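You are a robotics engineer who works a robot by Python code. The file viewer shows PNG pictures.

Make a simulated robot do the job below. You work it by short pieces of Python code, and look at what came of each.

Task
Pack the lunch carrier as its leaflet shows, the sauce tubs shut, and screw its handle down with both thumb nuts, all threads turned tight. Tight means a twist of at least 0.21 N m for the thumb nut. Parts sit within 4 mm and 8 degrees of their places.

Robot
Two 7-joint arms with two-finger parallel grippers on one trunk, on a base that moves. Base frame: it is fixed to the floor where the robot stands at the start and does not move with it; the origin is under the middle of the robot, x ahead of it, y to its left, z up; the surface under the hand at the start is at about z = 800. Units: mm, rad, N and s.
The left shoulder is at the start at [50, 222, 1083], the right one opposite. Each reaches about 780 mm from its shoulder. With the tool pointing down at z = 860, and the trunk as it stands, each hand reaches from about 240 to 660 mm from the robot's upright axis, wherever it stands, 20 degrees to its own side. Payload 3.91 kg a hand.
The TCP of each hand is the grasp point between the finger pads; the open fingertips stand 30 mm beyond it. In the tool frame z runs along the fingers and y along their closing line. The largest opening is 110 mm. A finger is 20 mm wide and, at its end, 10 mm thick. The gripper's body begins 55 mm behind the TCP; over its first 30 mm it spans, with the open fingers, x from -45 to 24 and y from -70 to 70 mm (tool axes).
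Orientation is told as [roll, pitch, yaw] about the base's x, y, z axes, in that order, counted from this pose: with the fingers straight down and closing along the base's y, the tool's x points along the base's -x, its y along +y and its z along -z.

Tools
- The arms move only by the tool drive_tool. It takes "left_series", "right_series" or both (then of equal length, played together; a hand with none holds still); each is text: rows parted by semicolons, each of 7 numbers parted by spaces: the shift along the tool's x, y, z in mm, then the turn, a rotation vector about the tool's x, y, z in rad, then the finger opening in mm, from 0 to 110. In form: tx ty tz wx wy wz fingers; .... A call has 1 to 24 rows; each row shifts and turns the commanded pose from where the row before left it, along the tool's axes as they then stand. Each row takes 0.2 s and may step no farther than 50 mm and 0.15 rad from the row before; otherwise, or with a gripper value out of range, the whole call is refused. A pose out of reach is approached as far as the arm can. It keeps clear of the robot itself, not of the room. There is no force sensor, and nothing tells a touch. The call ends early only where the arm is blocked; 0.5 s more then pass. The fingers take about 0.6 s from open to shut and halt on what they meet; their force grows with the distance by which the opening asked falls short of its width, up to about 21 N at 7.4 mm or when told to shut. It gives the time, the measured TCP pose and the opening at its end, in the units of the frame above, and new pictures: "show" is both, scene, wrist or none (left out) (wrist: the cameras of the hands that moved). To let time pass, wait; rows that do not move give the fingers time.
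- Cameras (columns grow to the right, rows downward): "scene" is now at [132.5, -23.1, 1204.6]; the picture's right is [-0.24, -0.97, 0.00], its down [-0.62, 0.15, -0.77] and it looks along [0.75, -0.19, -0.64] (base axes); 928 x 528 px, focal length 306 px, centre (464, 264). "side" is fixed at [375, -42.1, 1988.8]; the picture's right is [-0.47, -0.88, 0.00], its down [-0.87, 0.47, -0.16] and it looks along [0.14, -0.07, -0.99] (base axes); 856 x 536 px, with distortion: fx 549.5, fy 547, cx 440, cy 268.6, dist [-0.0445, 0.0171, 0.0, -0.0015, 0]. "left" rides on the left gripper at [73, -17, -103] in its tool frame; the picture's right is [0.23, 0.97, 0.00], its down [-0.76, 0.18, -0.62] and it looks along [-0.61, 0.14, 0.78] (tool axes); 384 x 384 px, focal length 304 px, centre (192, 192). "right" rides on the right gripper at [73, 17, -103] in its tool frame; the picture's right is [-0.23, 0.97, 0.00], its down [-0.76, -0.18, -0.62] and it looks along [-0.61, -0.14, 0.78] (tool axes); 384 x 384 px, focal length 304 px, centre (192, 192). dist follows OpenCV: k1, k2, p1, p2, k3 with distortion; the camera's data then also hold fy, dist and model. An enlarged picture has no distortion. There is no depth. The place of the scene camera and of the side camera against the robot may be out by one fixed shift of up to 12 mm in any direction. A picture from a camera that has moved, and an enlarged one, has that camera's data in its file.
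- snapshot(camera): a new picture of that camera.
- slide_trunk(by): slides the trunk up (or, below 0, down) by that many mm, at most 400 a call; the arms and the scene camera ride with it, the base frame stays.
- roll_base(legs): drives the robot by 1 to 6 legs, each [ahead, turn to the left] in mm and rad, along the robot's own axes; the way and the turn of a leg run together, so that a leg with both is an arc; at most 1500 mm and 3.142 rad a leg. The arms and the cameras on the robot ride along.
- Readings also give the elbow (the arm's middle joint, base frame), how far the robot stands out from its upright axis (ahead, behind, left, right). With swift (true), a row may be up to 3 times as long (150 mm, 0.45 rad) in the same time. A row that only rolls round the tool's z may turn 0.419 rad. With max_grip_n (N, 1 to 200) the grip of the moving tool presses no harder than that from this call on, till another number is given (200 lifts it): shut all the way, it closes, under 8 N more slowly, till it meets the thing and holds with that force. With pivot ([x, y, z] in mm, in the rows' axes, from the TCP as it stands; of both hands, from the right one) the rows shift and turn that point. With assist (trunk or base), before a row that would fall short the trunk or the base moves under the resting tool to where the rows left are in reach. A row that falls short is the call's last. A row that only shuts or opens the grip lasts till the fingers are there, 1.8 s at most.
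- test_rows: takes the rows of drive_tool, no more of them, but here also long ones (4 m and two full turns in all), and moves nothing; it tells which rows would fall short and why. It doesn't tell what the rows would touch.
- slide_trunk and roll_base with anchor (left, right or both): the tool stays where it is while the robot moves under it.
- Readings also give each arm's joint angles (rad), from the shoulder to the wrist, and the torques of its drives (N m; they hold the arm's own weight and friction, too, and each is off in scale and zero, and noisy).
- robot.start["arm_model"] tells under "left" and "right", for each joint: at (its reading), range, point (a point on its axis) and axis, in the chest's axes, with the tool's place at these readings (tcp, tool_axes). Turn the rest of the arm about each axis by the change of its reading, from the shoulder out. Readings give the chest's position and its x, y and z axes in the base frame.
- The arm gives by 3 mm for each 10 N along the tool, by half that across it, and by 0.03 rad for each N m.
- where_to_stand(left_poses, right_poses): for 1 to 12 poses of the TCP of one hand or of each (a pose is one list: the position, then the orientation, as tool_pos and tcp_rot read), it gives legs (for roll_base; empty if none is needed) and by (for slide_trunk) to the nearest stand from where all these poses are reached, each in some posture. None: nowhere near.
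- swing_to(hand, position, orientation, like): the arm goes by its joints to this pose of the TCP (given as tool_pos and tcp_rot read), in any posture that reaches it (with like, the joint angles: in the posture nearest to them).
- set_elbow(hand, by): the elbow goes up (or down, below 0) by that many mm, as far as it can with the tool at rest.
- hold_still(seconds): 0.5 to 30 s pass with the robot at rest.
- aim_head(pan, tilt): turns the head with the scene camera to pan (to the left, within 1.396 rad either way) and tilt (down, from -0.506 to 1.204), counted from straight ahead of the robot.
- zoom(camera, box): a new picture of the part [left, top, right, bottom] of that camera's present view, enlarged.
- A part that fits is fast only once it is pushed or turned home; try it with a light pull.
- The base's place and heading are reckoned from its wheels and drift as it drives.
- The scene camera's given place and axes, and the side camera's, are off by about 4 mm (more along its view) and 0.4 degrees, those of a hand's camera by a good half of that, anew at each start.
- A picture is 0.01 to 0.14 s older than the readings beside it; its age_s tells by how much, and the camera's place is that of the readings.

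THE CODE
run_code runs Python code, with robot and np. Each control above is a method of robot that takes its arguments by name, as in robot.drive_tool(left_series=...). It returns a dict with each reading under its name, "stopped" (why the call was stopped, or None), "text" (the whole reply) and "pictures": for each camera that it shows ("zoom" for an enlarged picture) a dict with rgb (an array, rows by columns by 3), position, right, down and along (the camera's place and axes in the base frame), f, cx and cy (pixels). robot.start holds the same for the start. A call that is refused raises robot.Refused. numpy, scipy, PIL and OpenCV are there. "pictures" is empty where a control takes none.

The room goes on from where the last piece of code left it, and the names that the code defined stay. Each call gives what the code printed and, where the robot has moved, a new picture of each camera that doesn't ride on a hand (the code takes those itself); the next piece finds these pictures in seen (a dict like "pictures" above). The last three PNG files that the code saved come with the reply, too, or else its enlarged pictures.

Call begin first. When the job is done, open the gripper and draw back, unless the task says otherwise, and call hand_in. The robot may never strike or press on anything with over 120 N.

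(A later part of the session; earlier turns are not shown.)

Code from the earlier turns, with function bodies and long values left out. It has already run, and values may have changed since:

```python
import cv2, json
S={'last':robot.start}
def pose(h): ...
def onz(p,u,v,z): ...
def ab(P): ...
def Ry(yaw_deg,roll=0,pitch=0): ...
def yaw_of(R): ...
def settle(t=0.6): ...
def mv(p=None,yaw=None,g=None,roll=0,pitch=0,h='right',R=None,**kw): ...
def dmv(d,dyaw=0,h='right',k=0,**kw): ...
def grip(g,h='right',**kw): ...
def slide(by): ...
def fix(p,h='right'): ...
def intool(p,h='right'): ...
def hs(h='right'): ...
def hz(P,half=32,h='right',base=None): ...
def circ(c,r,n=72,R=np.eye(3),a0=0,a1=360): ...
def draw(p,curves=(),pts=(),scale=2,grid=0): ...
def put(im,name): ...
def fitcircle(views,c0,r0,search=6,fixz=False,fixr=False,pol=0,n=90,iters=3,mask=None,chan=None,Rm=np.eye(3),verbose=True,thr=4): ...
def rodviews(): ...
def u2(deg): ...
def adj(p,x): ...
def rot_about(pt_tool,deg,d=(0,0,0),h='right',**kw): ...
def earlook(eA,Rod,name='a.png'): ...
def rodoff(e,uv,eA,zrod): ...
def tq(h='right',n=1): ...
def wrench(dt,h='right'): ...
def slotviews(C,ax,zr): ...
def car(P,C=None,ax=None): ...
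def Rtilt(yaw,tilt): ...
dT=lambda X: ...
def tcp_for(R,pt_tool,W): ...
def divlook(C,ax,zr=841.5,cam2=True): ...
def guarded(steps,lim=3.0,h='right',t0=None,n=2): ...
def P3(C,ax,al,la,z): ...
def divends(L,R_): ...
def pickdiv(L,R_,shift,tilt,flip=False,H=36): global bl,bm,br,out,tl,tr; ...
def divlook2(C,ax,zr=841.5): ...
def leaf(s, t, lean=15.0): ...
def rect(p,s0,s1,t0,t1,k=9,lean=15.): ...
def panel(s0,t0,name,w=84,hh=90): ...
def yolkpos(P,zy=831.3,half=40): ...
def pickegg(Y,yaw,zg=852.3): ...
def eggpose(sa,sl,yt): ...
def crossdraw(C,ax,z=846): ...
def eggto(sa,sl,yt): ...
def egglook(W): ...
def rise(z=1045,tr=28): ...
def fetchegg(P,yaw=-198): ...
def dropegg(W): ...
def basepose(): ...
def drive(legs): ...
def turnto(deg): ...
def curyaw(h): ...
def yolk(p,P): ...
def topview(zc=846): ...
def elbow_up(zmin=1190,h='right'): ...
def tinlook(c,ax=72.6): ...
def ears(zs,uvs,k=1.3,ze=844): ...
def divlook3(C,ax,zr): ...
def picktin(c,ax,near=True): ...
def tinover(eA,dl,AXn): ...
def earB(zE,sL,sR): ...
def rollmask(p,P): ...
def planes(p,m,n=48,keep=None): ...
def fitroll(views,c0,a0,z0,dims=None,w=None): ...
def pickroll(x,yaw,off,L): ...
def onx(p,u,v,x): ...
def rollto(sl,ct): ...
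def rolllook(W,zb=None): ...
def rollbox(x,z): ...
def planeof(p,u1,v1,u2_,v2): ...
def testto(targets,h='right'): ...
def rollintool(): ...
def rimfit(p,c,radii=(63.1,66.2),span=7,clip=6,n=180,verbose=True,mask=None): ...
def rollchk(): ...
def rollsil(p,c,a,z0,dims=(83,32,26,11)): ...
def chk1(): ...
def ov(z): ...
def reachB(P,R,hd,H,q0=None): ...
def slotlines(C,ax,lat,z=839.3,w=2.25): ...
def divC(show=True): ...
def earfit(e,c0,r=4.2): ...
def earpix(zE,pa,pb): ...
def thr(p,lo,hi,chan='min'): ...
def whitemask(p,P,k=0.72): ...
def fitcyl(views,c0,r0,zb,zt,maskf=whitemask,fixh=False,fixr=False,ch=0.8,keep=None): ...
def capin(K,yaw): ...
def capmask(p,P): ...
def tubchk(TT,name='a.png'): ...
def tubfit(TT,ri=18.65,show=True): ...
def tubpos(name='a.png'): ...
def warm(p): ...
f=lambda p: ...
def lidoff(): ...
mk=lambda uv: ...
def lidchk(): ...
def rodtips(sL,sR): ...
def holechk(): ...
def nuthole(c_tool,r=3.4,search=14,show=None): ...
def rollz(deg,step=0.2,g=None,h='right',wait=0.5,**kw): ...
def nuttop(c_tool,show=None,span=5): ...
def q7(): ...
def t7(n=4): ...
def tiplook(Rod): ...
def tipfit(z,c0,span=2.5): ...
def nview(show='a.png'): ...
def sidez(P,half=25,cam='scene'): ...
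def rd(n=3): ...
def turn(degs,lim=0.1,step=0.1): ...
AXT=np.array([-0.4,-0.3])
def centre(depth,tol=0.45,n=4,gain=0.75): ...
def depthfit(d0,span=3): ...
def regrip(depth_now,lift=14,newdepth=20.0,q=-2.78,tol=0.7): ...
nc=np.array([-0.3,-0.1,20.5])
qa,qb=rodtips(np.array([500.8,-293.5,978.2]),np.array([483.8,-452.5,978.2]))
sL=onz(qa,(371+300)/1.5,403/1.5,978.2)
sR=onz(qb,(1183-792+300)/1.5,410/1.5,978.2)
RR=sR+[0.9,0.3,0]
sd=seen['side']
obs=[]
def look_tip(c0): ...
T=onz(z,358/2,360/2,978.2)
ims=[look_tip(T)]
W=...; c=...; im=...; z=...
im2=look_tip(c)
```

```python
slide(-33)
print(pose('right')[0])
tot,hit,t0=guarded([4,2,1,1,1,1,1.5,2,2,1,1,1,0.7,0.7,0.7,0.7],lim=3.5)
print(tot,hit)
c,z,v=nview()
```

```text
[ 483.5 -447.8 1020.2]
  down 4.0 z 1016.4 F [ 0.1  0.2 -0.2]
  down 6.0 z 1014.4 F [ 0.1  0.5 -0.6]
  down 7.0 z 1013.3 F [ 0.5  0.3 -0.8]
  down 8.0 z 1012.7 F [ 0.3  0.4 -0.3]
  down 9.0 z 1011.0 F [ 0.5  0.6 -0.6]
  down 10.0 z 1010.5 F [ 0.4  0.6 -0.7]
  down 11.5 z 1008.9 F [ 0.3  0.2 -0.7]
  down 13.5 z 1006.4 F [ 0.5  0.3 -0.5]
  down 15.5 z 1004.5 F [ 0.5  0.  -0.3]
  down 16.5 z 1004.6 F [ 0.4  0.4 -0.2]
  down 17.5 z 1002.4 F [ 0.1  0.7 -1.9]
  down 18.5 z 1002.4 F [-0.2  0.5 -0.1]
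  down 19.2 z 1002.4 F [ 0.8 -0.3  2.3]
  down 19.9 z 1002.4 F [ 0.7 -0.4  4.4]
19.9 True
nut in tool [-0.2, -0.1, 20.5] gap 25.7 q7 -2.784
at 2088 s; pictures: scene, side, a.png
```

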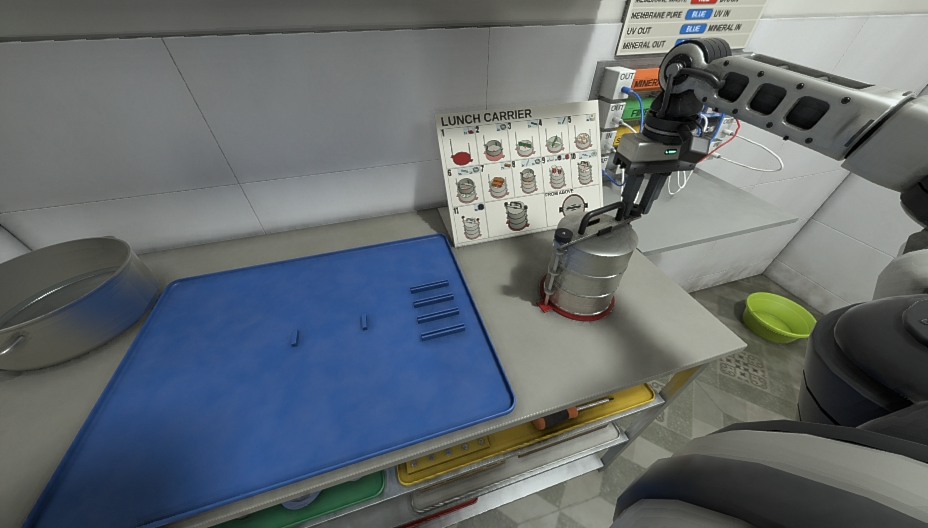

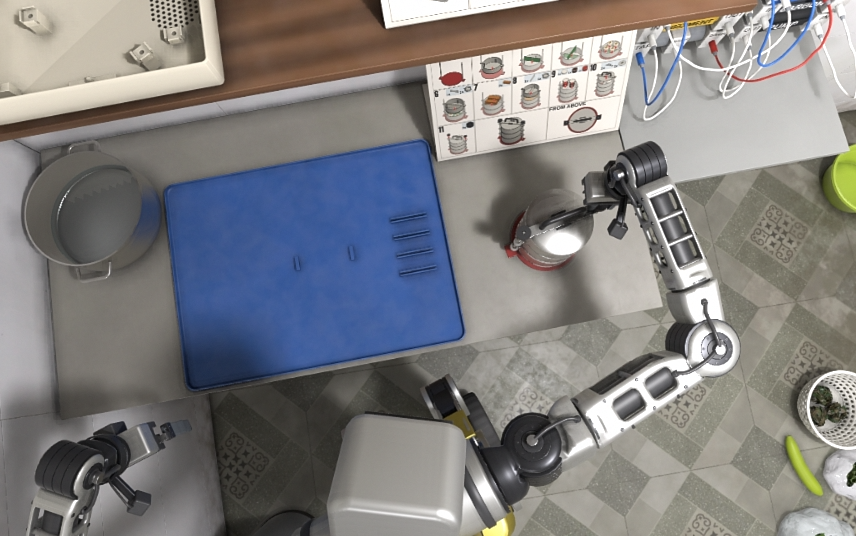

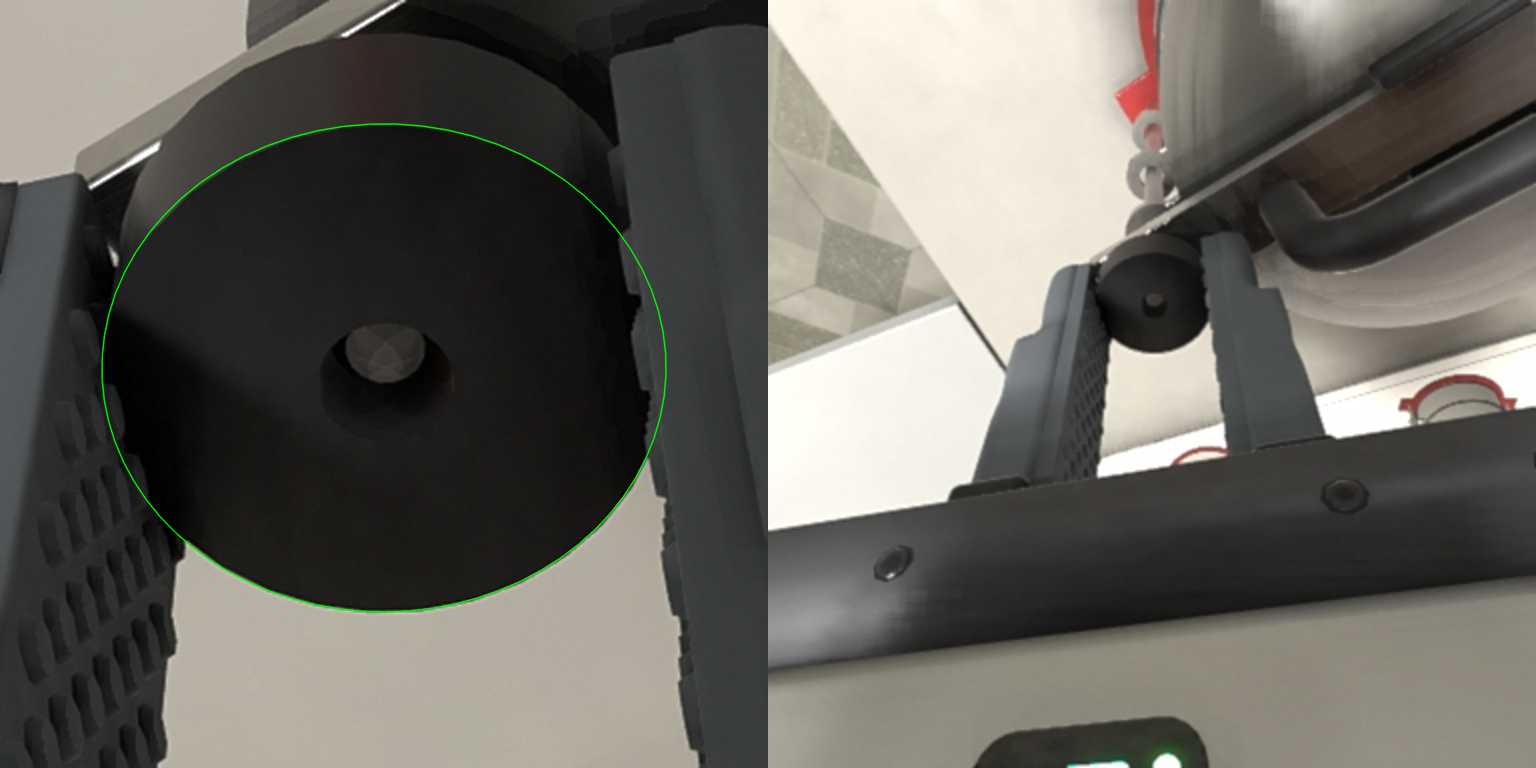

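```python
hit=turn([40,40,40,40],lim=0.1)
c,z1,v=nuttop(nc)
if not hit: hit=turn([40,40,40,40],lim=0.1)
c,z2,v=nuttop(nc); print(c)
def holecrop(z): return np.clip((cv2.resize(z['rgb'].astype(np.uint8),None,fx=2,fy=2,interpolation=cv2.INTER_CUBIC)[280:490,280:490]/255.)**0.6*255,0,255).astype(np.uint8)
put(np.hstack([cv2.resize(holecrop(q),None,fx=2,fy=2,interpolation=cv2.INTER_CUBIC) for q in (z,z1,z2)]+[cv2.resize(v['rgb'].astype(np.uint8),(420,420))]),'a.png')
```

```text
turn 40 q7 -2.087 twist 0.002 pos [ 483.1 -448.4 1002. ] gap 25.4
turn 40 q7 -1.391 twist 0.035 pos [ 482.5 -447.5 1002.1] gap 25.4
turn 40 q7 -0.686 twist -0.015 pos [ 482.7 -447.4 1002. ] gap 25.4
turn 40 q7 0.007 twist 0.012 pos [ 482.9 -447.4 1001.8] gap 25.4
turn 40 q7 0.705 twist 0.022 pos [ 483.1 -447.2 1001.7] gap 25.4
turn 40 q7 1.403 twist 0.018 pos [ 483.1 -447.2 1001.6] gap 25.4
turn 40 q7 2.098 twist -0.005 pos [ 483.5 -448.3 1001.8] gap 25.4
turn 40 q7 2.798 twist 0.018 pos [ 483.5 -448.3 1001.6] gap 25.4
[-0.5 -0.  20.5]
at 2119 s; pictures: scene, side, a.png
```

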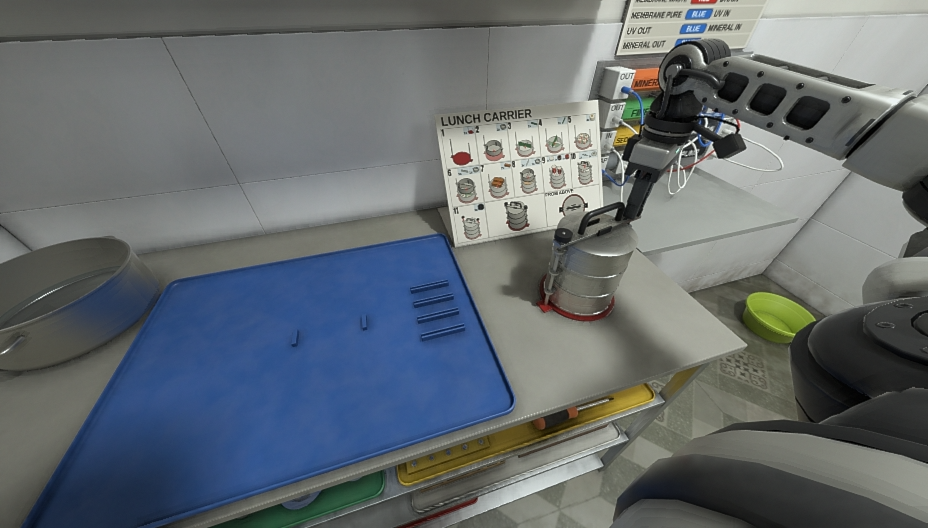

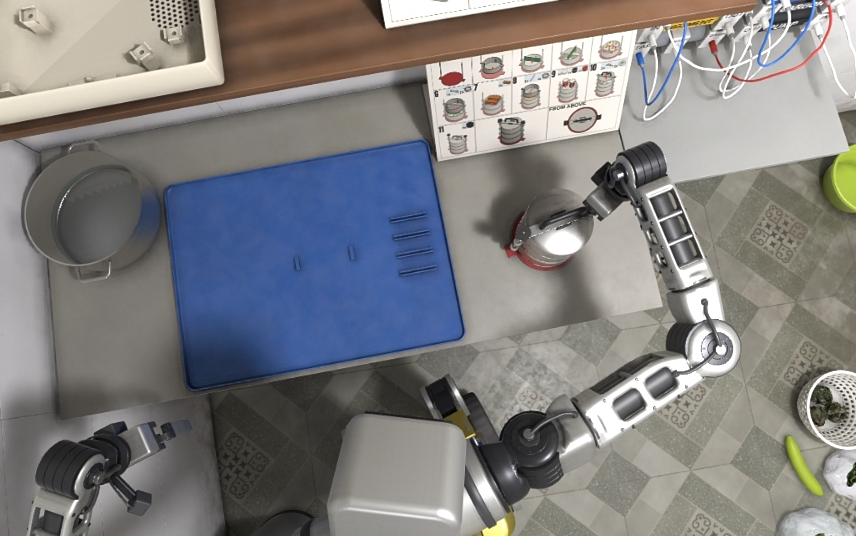

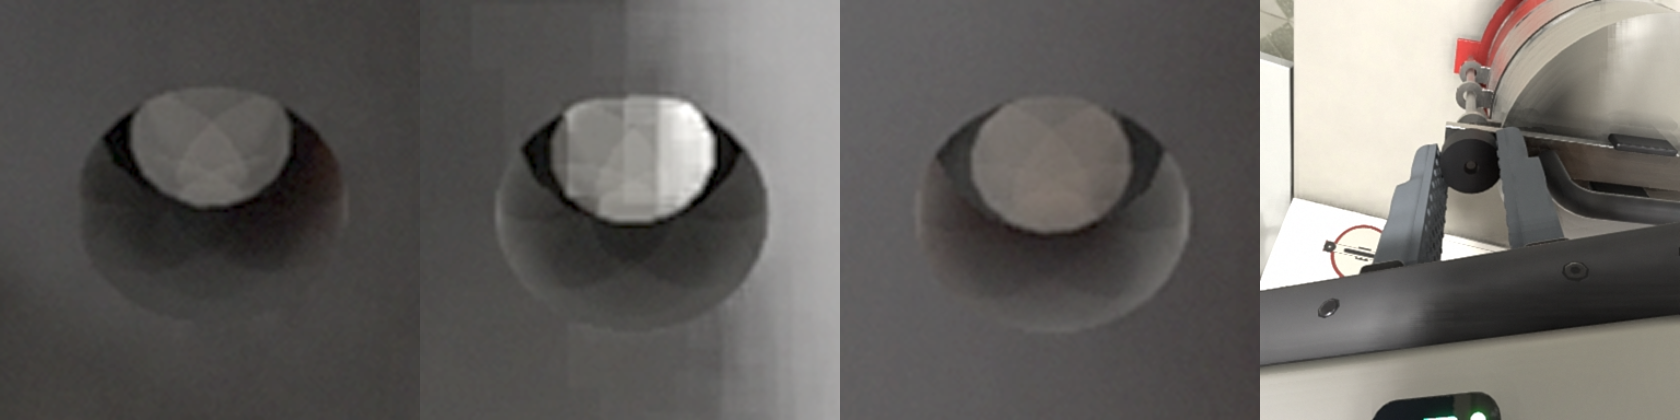

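```python
def regrip(depth_now,lift=14,newdepth=20.0,q=-2.78,tol=0.7,g=31.5):
    grip(g); slide(lift)
    back=np.degrees(q7()-q)
    rollz(-back,step=0.25)
    c,z,v=centre(depth_now+lift,tol=tol)
    dn=depth_now+lift-newdepth
    tot,hit,t0=guarded([3.5,dn-7.5,4],lim=2.5)
    c,z,v=nuttop(np.array([AXT[0],AXT[1],newdepth])); print('nut',np.round(c,2).tolist(), 'pos',pose('right')[0])
    put(np.hstack([draw(z,[circ(c,14)],scale=2), cv2.resize(v['rgb'].astype(np.uint8),(768,768))]),'a.png')
    return hit
slide(0.6)
hit=regrip(20.5)
```

```text
gap 31.0
  off [0.1, 0.2]
  down 3.5 z 1009.6 F [ 0.6  0.  -0.5]
  down 10.5 z 1004.4 F [ 0.4 -0.  -0.3]
  down 14.5 z 999.2 F [ 0.8 -0.4 -0.5]
nut [-0.3, 0.1, 20.0] pos [ 483.9 -448.7  999.2]
at 2135 s; pictures: scene, side, a.png
```

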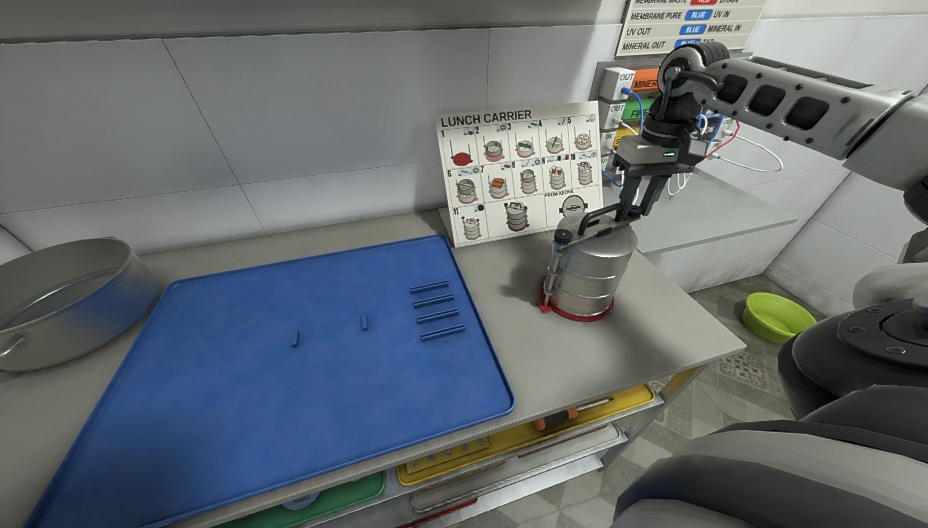

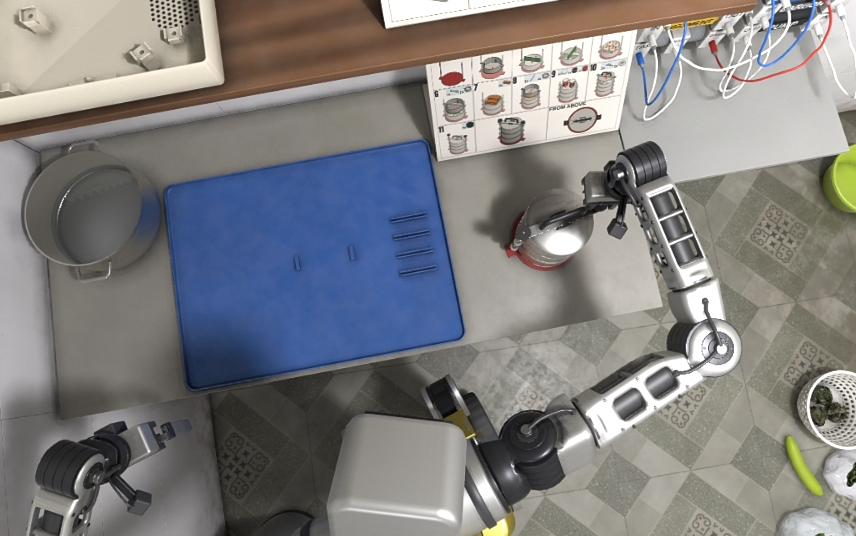

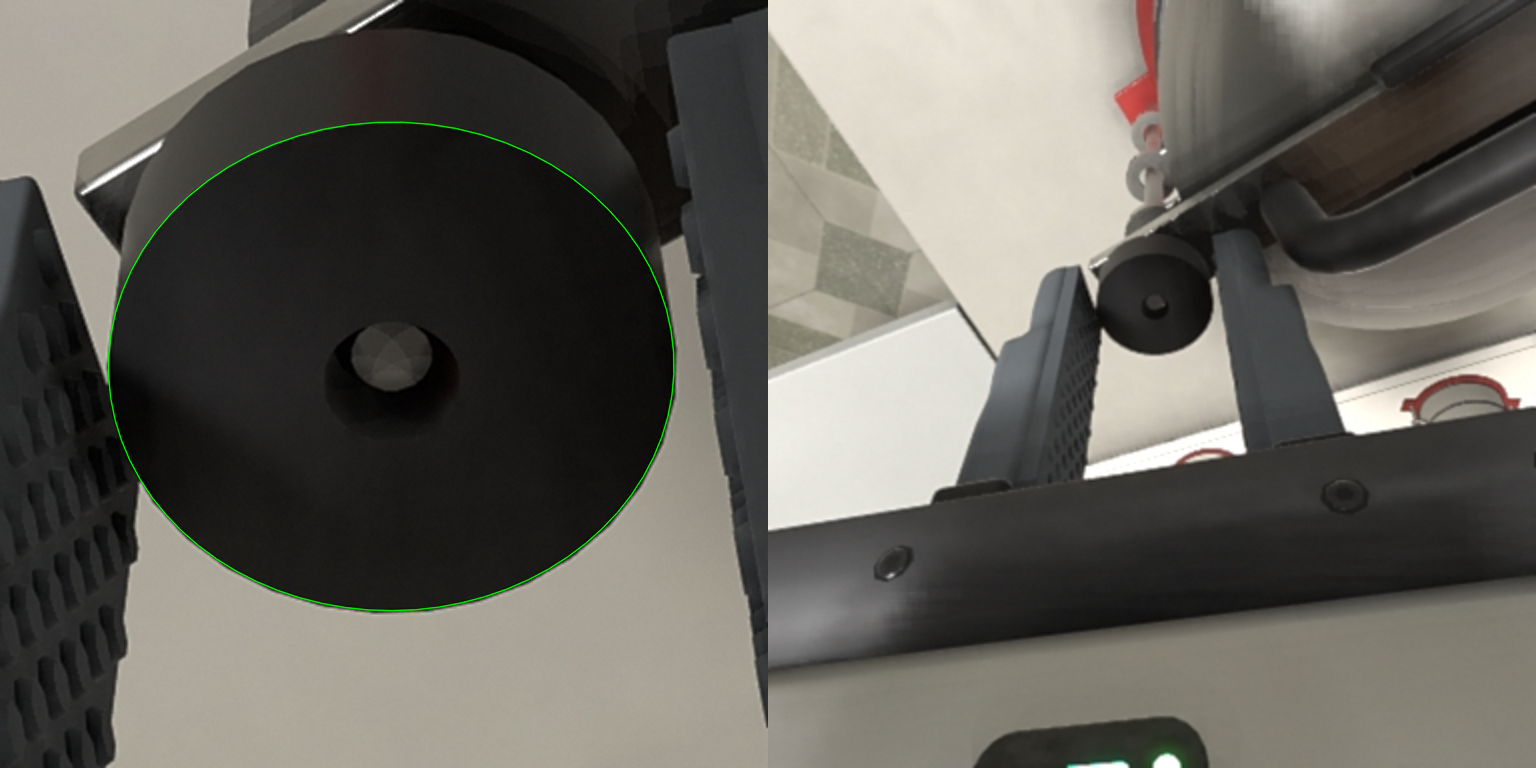

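```python
nc=np.array([-0.4,-0.3,20.0])
def stroke(steps=(80,80),lim=0.09):
    grip(0); slide(-0.5)
    hit=turn(steps,lim=lim)
    if not hit:
        slide(-0.5); hit=turn(steps,lim=lim)
    c,z,v=nuttop(nc); print('nut',np.round(c,2).tolist())
    return hit,z,v
hit,z1,v=stroke()
z2=z1
if not hit:
    hit=regrip(20.0)
    if not hit: hit,z2,v=stroke()
put(np.hstack([cv2.resize(holecrop(q),None,fx=2,fy=2,interpolation=cv2.INTER_CUBIC) for q in (z1,z2)]+[cv2.resize(v['rgb'].astype(np.uint8),(420,420))]),'b.png')
```

```text
gap 26.0
turn 80 q7 -1.389 twist 0.008 pos [ 483.3 -450.   999.6] gap 25.4
turn 80 q7 0.012 twist 0.028 pos [ 483.3 -449.8  999.4] gap 25.4
turn 80 q7 1.403 twist -0.015 pos [ 483.4 -448.9 1000.4] gap 25.4
turn 80 q7 2.806 twist 0.008 pos [ 483.3 -448.8 1000.2] gap 25.4
nut [-0.8, -0.2, 20.0]
gap 31.3
  off [-0.9, 0.4]
  off [-0.9, 0.3]
  off [0.2, -0.9]
  off [0.1, 0.1]
  down 3.5 z 1009.7 F [ 0.3  0.4 -0.2]
  down 10.0 z 1002.7 F [ 0.6 -0.2 -0.4]
  down 14.0 z 998.5 F [ 0.3  0.2 -0.5]
nut [-0.0, -0.2, 20.0] pos [ 484.8 -449.3  998.5]
gap 26.1
turn 80 q7 -1.393 twist -0.018 pos [ 484.  -450.7  999.4] gap 25.3
turn 80 q7 0.002 twist -0.025 pos [ 484.8 -449.9  998.2] gap 25.3
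turn 80 q7 1.393 twist -0.008 pos [ 483.6 -447.9  998.7] gap 25.3
turn 80 q7 2.796 twist 0.002 pos [ 483.4 -449.7  998.4] gap 25.3
nut [0.9, -0.2, 20.0]
at 2202 s; pictures: scene, side, a.png, b.png
```

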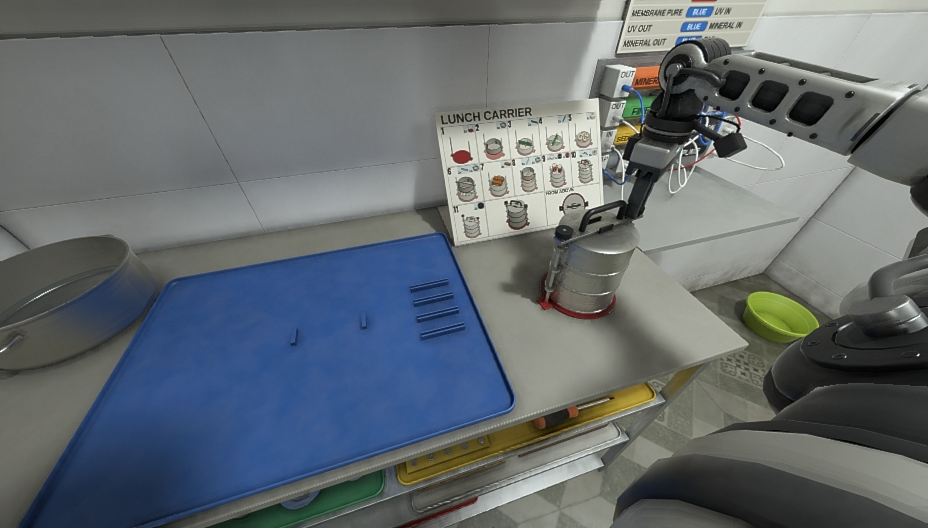

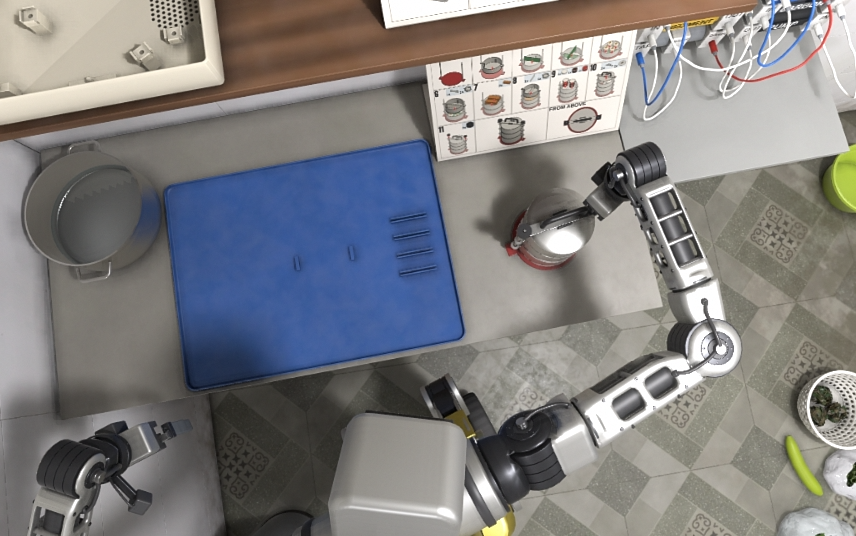

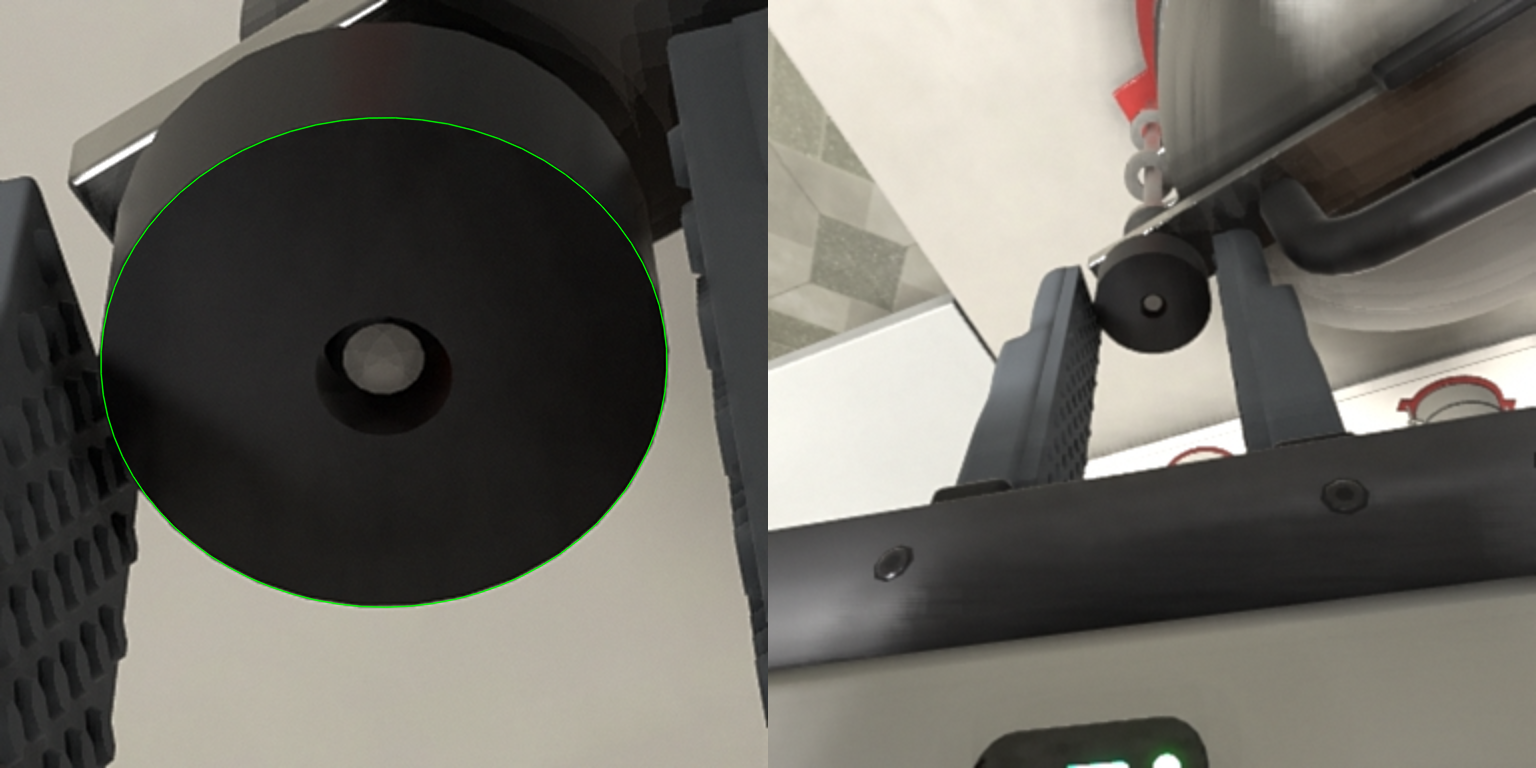

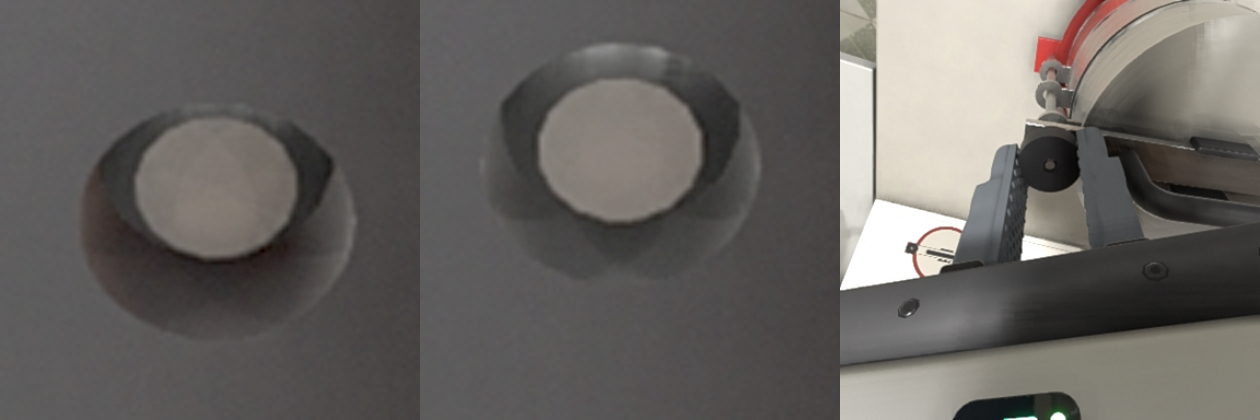

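```python
hit=regrip(20.0)
if not hit: hit,z1,v=stroke(steps=(40,40,40,40),lim=0.08)
put(np.hstack([cv2.resize(holecrop(q),None,fx=2,fy=2,interpolation=cv2.INTER_CUBIC) for q in (z2,z1)]+[cv2.resize(v['rgb'].astype(np.uint8),(420,420))]),'b.png')
```

```text
gap 31.3
  off [-0.2, -3.0]
  off [-0.0, -0.4]
  down 3.5 z 1007.3 F [-0.1 -0.3  0.3]
  down 10.0 z 1003.0 F [-0.  -0.1 -0.1]
  down 14.0 z 996.9 F [-0.2  0.1 -0. ]
nut [-0.2, -0.9, 20.0] pos [ 481.9 -449.9  996.9]
gap 26.0
turn 40 q7 -2.091 twist 0.008 pos [ 481.7 -452.2  997.5] gap 25.2
turn 40 q7 -1.393 twist 0.012 pos [ 481.2 -452.4  997.2] gap 25.2
turn 40 q7 -0.693 twist -0.012 pos [ 481.4 -451.9  997.1] gap 25.2
turn 40 q7 0.007 twist -0.045 pos [ 481.7 -449.6  996.7] gap 25.2
turn 40 q7 0.709 twist -0.008 pos [ 482.2 -450.6  996.9] gap 25.1
turn 40 q7 1.398 twist 0.015 pos [ 482.3 -450.7  996.5] gap 25.4
turn 40 q7 2.098 twist -0.048 pos [ 483.  -450.6  997.3] gap 25.1
turn 40 q7 2.789 twist -0.032 pos [ 481.7 -452.1  996.7] gap 25.1
nut [0.2, -0.1, 20.0]
at 2253 s; pictures: scene, side, a.png, b.png
```

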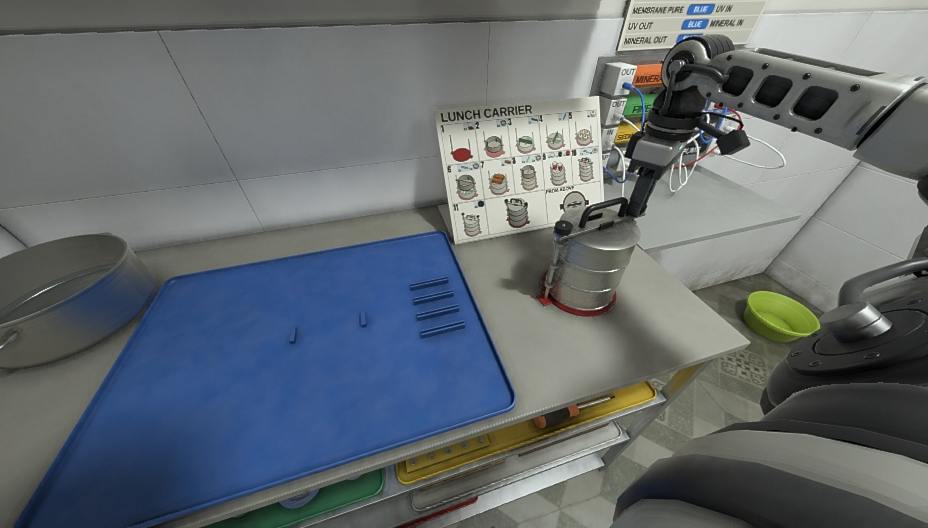

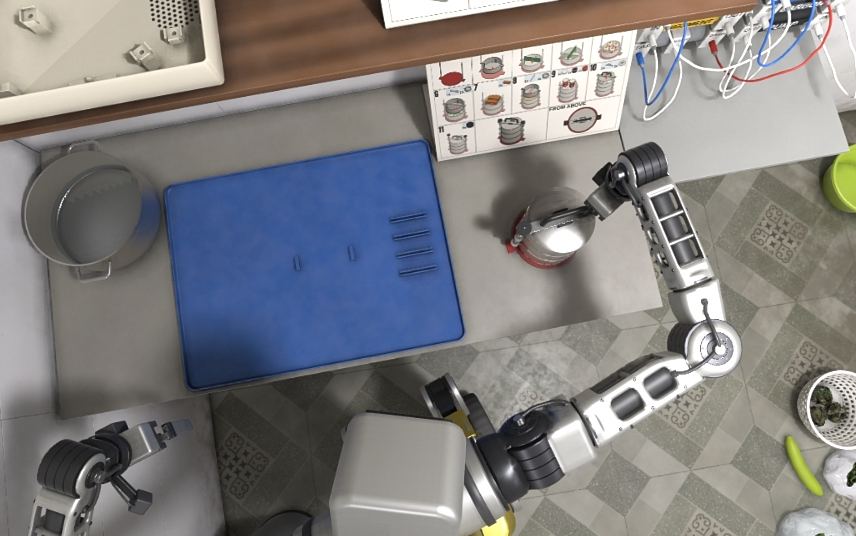

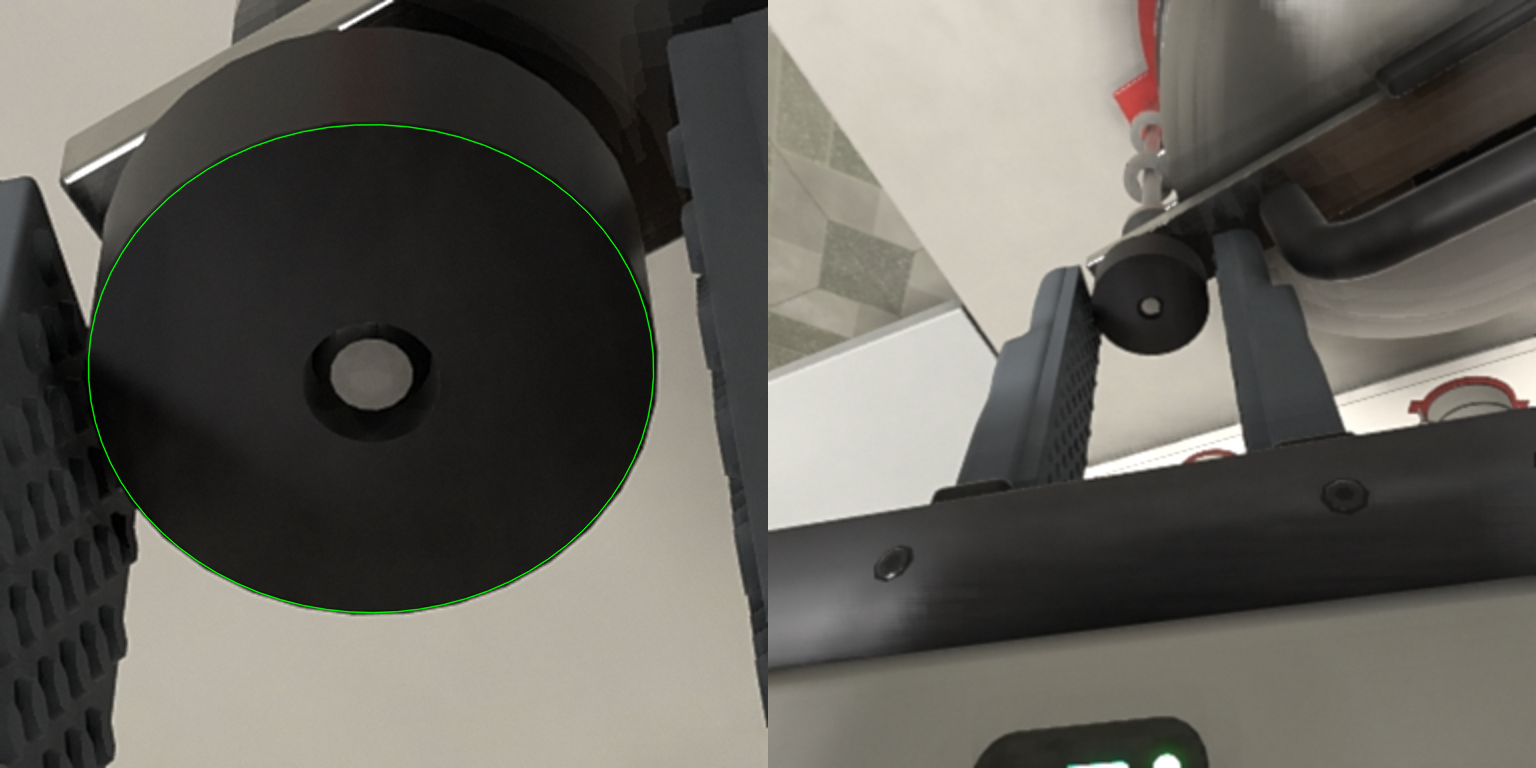

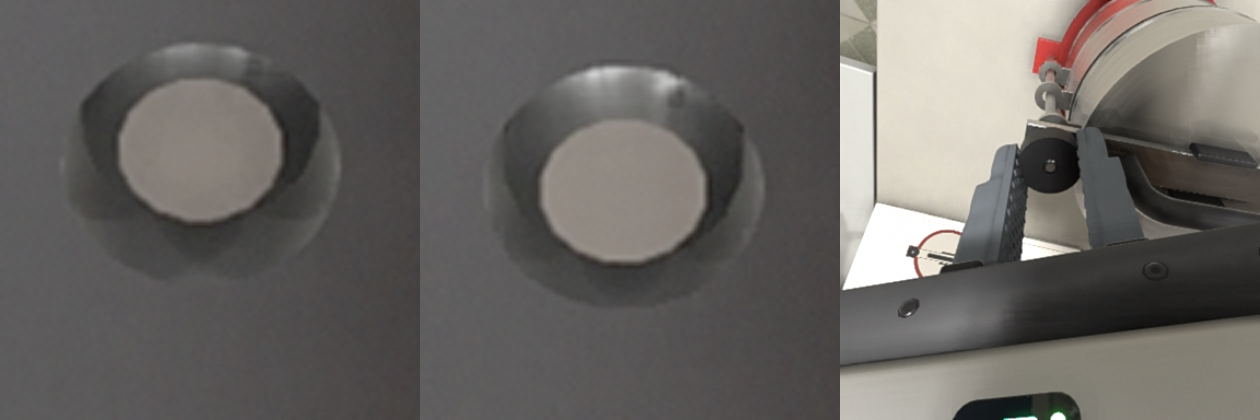

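```python
print(S['last']['right_elbow'], S['last']['right_joint angles'], S['last']['chest position'])
hit=regrip(20.0,tol=0.55)
print(S['last']['right_elbow'], S['last']['right_joint angles'])
print('zero',rd(6)[6])
zb=sidez([493,-375,965],110); put(zb['rgb'].astype(np.uint8),'b.png')
```

```text
[200.8, -401.9, 1160.2] [0.389, 1.635, -0.309, 1.482, -1.517, 1.662, 2.789] [135.9, 117.9, 1141.9]
gap 31.0
  off [0.9, -1.2]
  off [-0.3, -0.3]
  down 3.5 z 1007.2 F [ 0.1 -0.3  0.7]
  down 10.0 z 1001.3 F [0.1 0.3 0.4]
  down 14.0 z 995.7 F [-0.2 -0.1  0.6]
nut [-1.1, -0.4, 20.0] pos [ 482.1 -451.6  995.7]
[197.7, -398.7, 1162.7] [0.503, 1.634, -0.429, 1.487, -1.52, 1.649, -2.787]
zero -0.23
at 2272 s; pictures: scene, side, a.png, b.png
```

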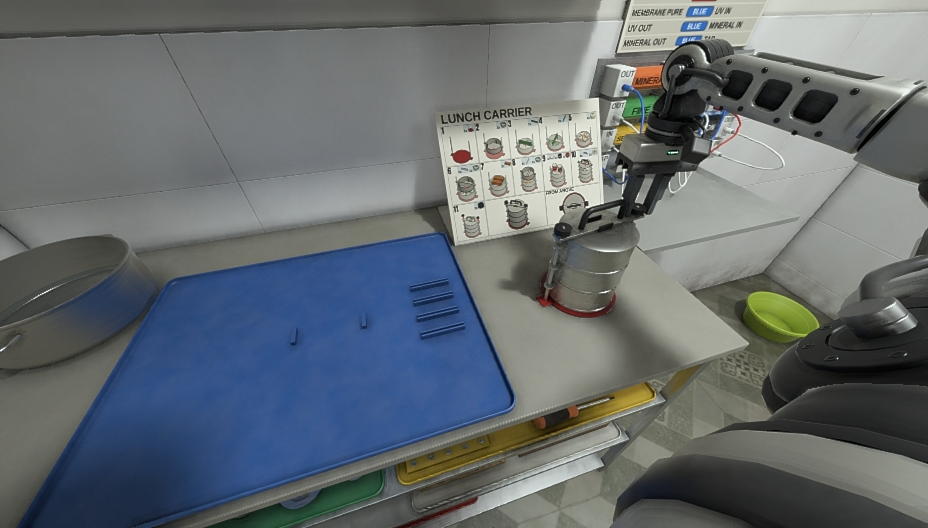

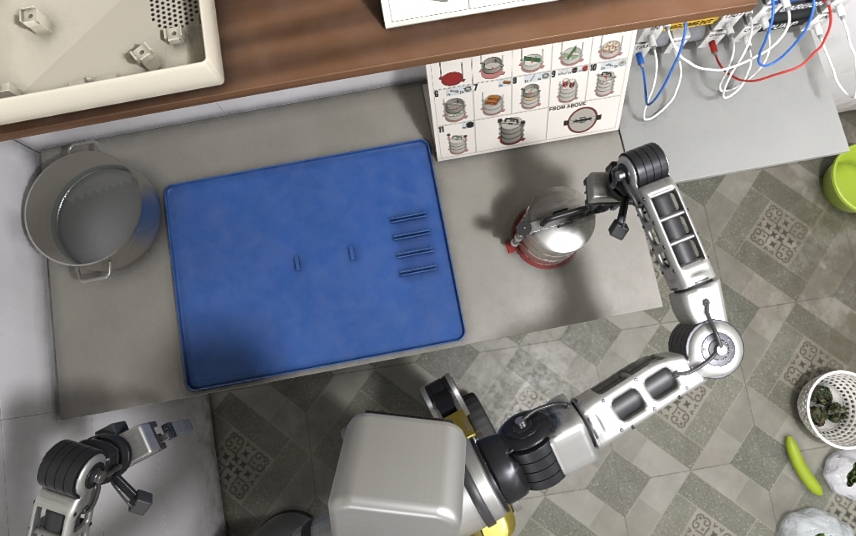

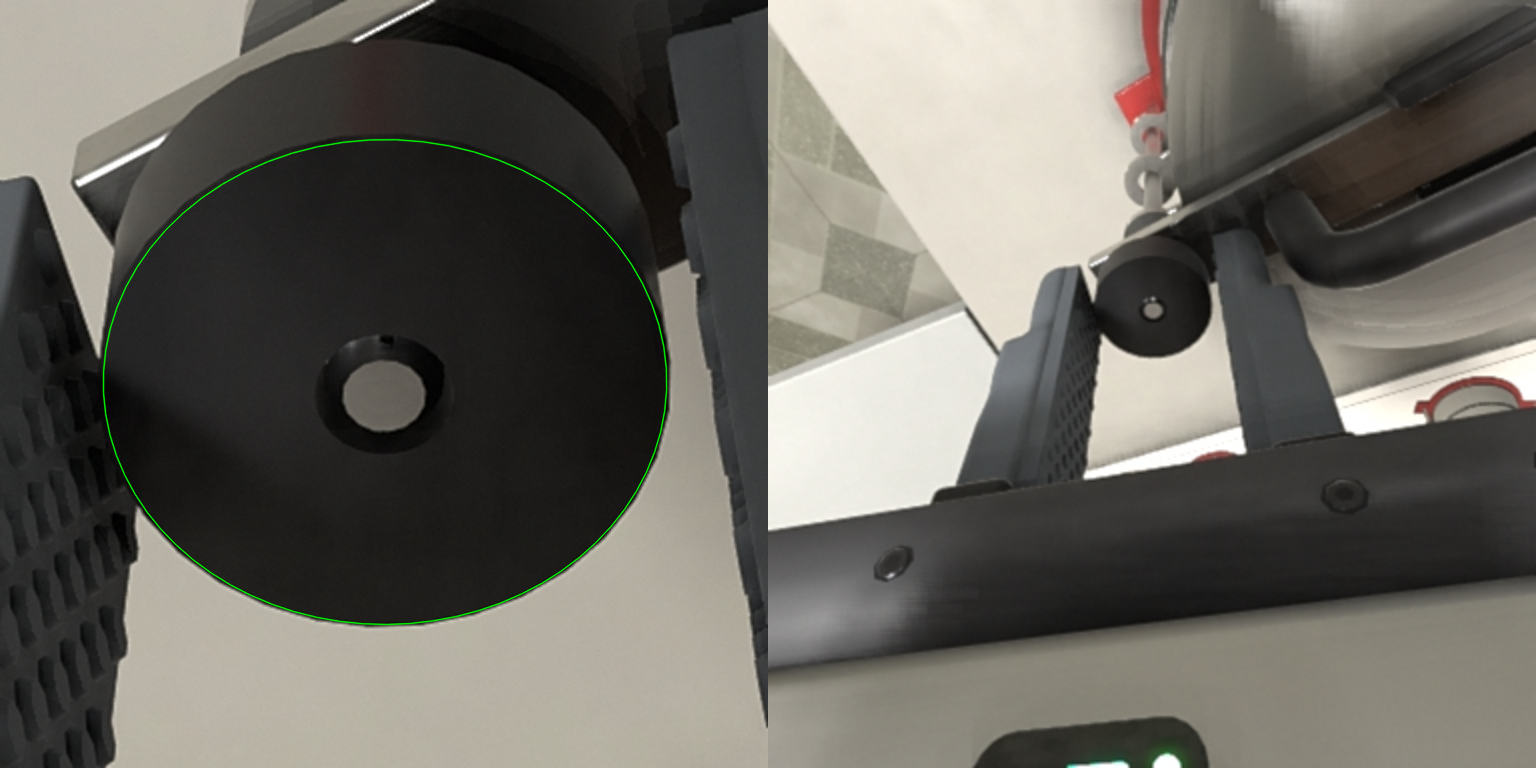

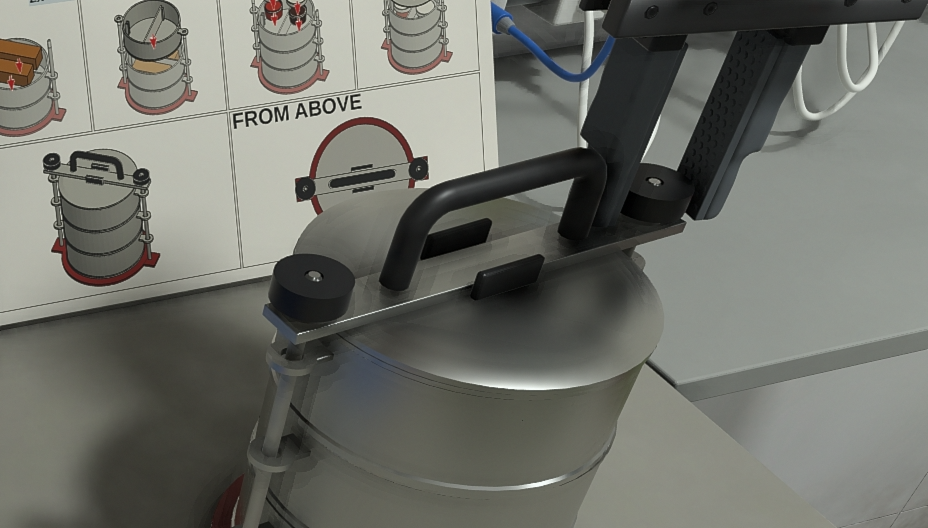

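```python
slide(0.8)
grip(0); slide(-0.4)
hit=turn([40,40,30,30],lim=0.09)
if not hit:
    slide(-0.4); hit=turn([15]*12,lim=0.09)
c,z,v=nuttop(nc); print(c)
zb=sidez([493,-375,965],110)
put(np.hstack([cv2.resize(holecrop(z),(528,528),interpolation=cv2.INTER_CUBIC),zb['rgb'].astype(np.uint8),cv2.resize(v['rgb'].astype(np.uint8),(528,528))]),'b.png')
```

```text
gap 25.7
turn 40 q7 -2.084 twist 0.005 pos [ 479.8 -452.9  997.6] gap 25.5
turn 40 q7 -1.386 twist 0.012 pos [ 479.7 -453.   997.7] gap 25.5
turn 30 q7 -0.869 twist -0.002 pos [ 481.  -452.7  996.4] gap 25.1
turn 30 q7 -0.339 twist 0.025 pos [ 481.3 -452.3  996.3] gap 25.1
turn 15 q7 -0.080 twist 0.032 pos [ 481.2 -452.1  996.3] gap 25.1
turn 15 q7 0.182 twist 0.025 pos [ 481.4 -452.6  996.6] gap 25.1
turn 15 q7 0.447 twist 0.005 pos [ 481.5 -452.4  996.6] gap 25.1
turn 15 q7 0.707 twist 0.068 pos [ 481.8 -452.3  996.6] gap 25.1
turn 15 q7 0.969 twist 0.065 pos [ 481.5 -451.7  997.2] gap 25.1
turn 15 q7 1.230 twist 0.012 pos [ 481.2 -451.6  997.1] gap 25.1
turn 15 q7 1.497 twist 0.062 pos [ 481.4 -451.5  997.2] gap 25.1
turn 15 q7 1.751 twist 0.062 pos [ 481.6 -451.6  997.1] gap 25.1
turn 15 q7 2.016 twist -0.025 pos [ 481.5 -451.8  997.1] gap 25.1
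turn 15 q7 2.276 twist 0.065 pos [ 481.7 -452.   997.1] gap 25.1
turn 15 q7 2.538 twist 0.132 pos [ 482.  -452.1  996.9] gap 25.1
[-0.4 -0.  20. ]
at 2324 s; pictures: scene, side, b.png
```

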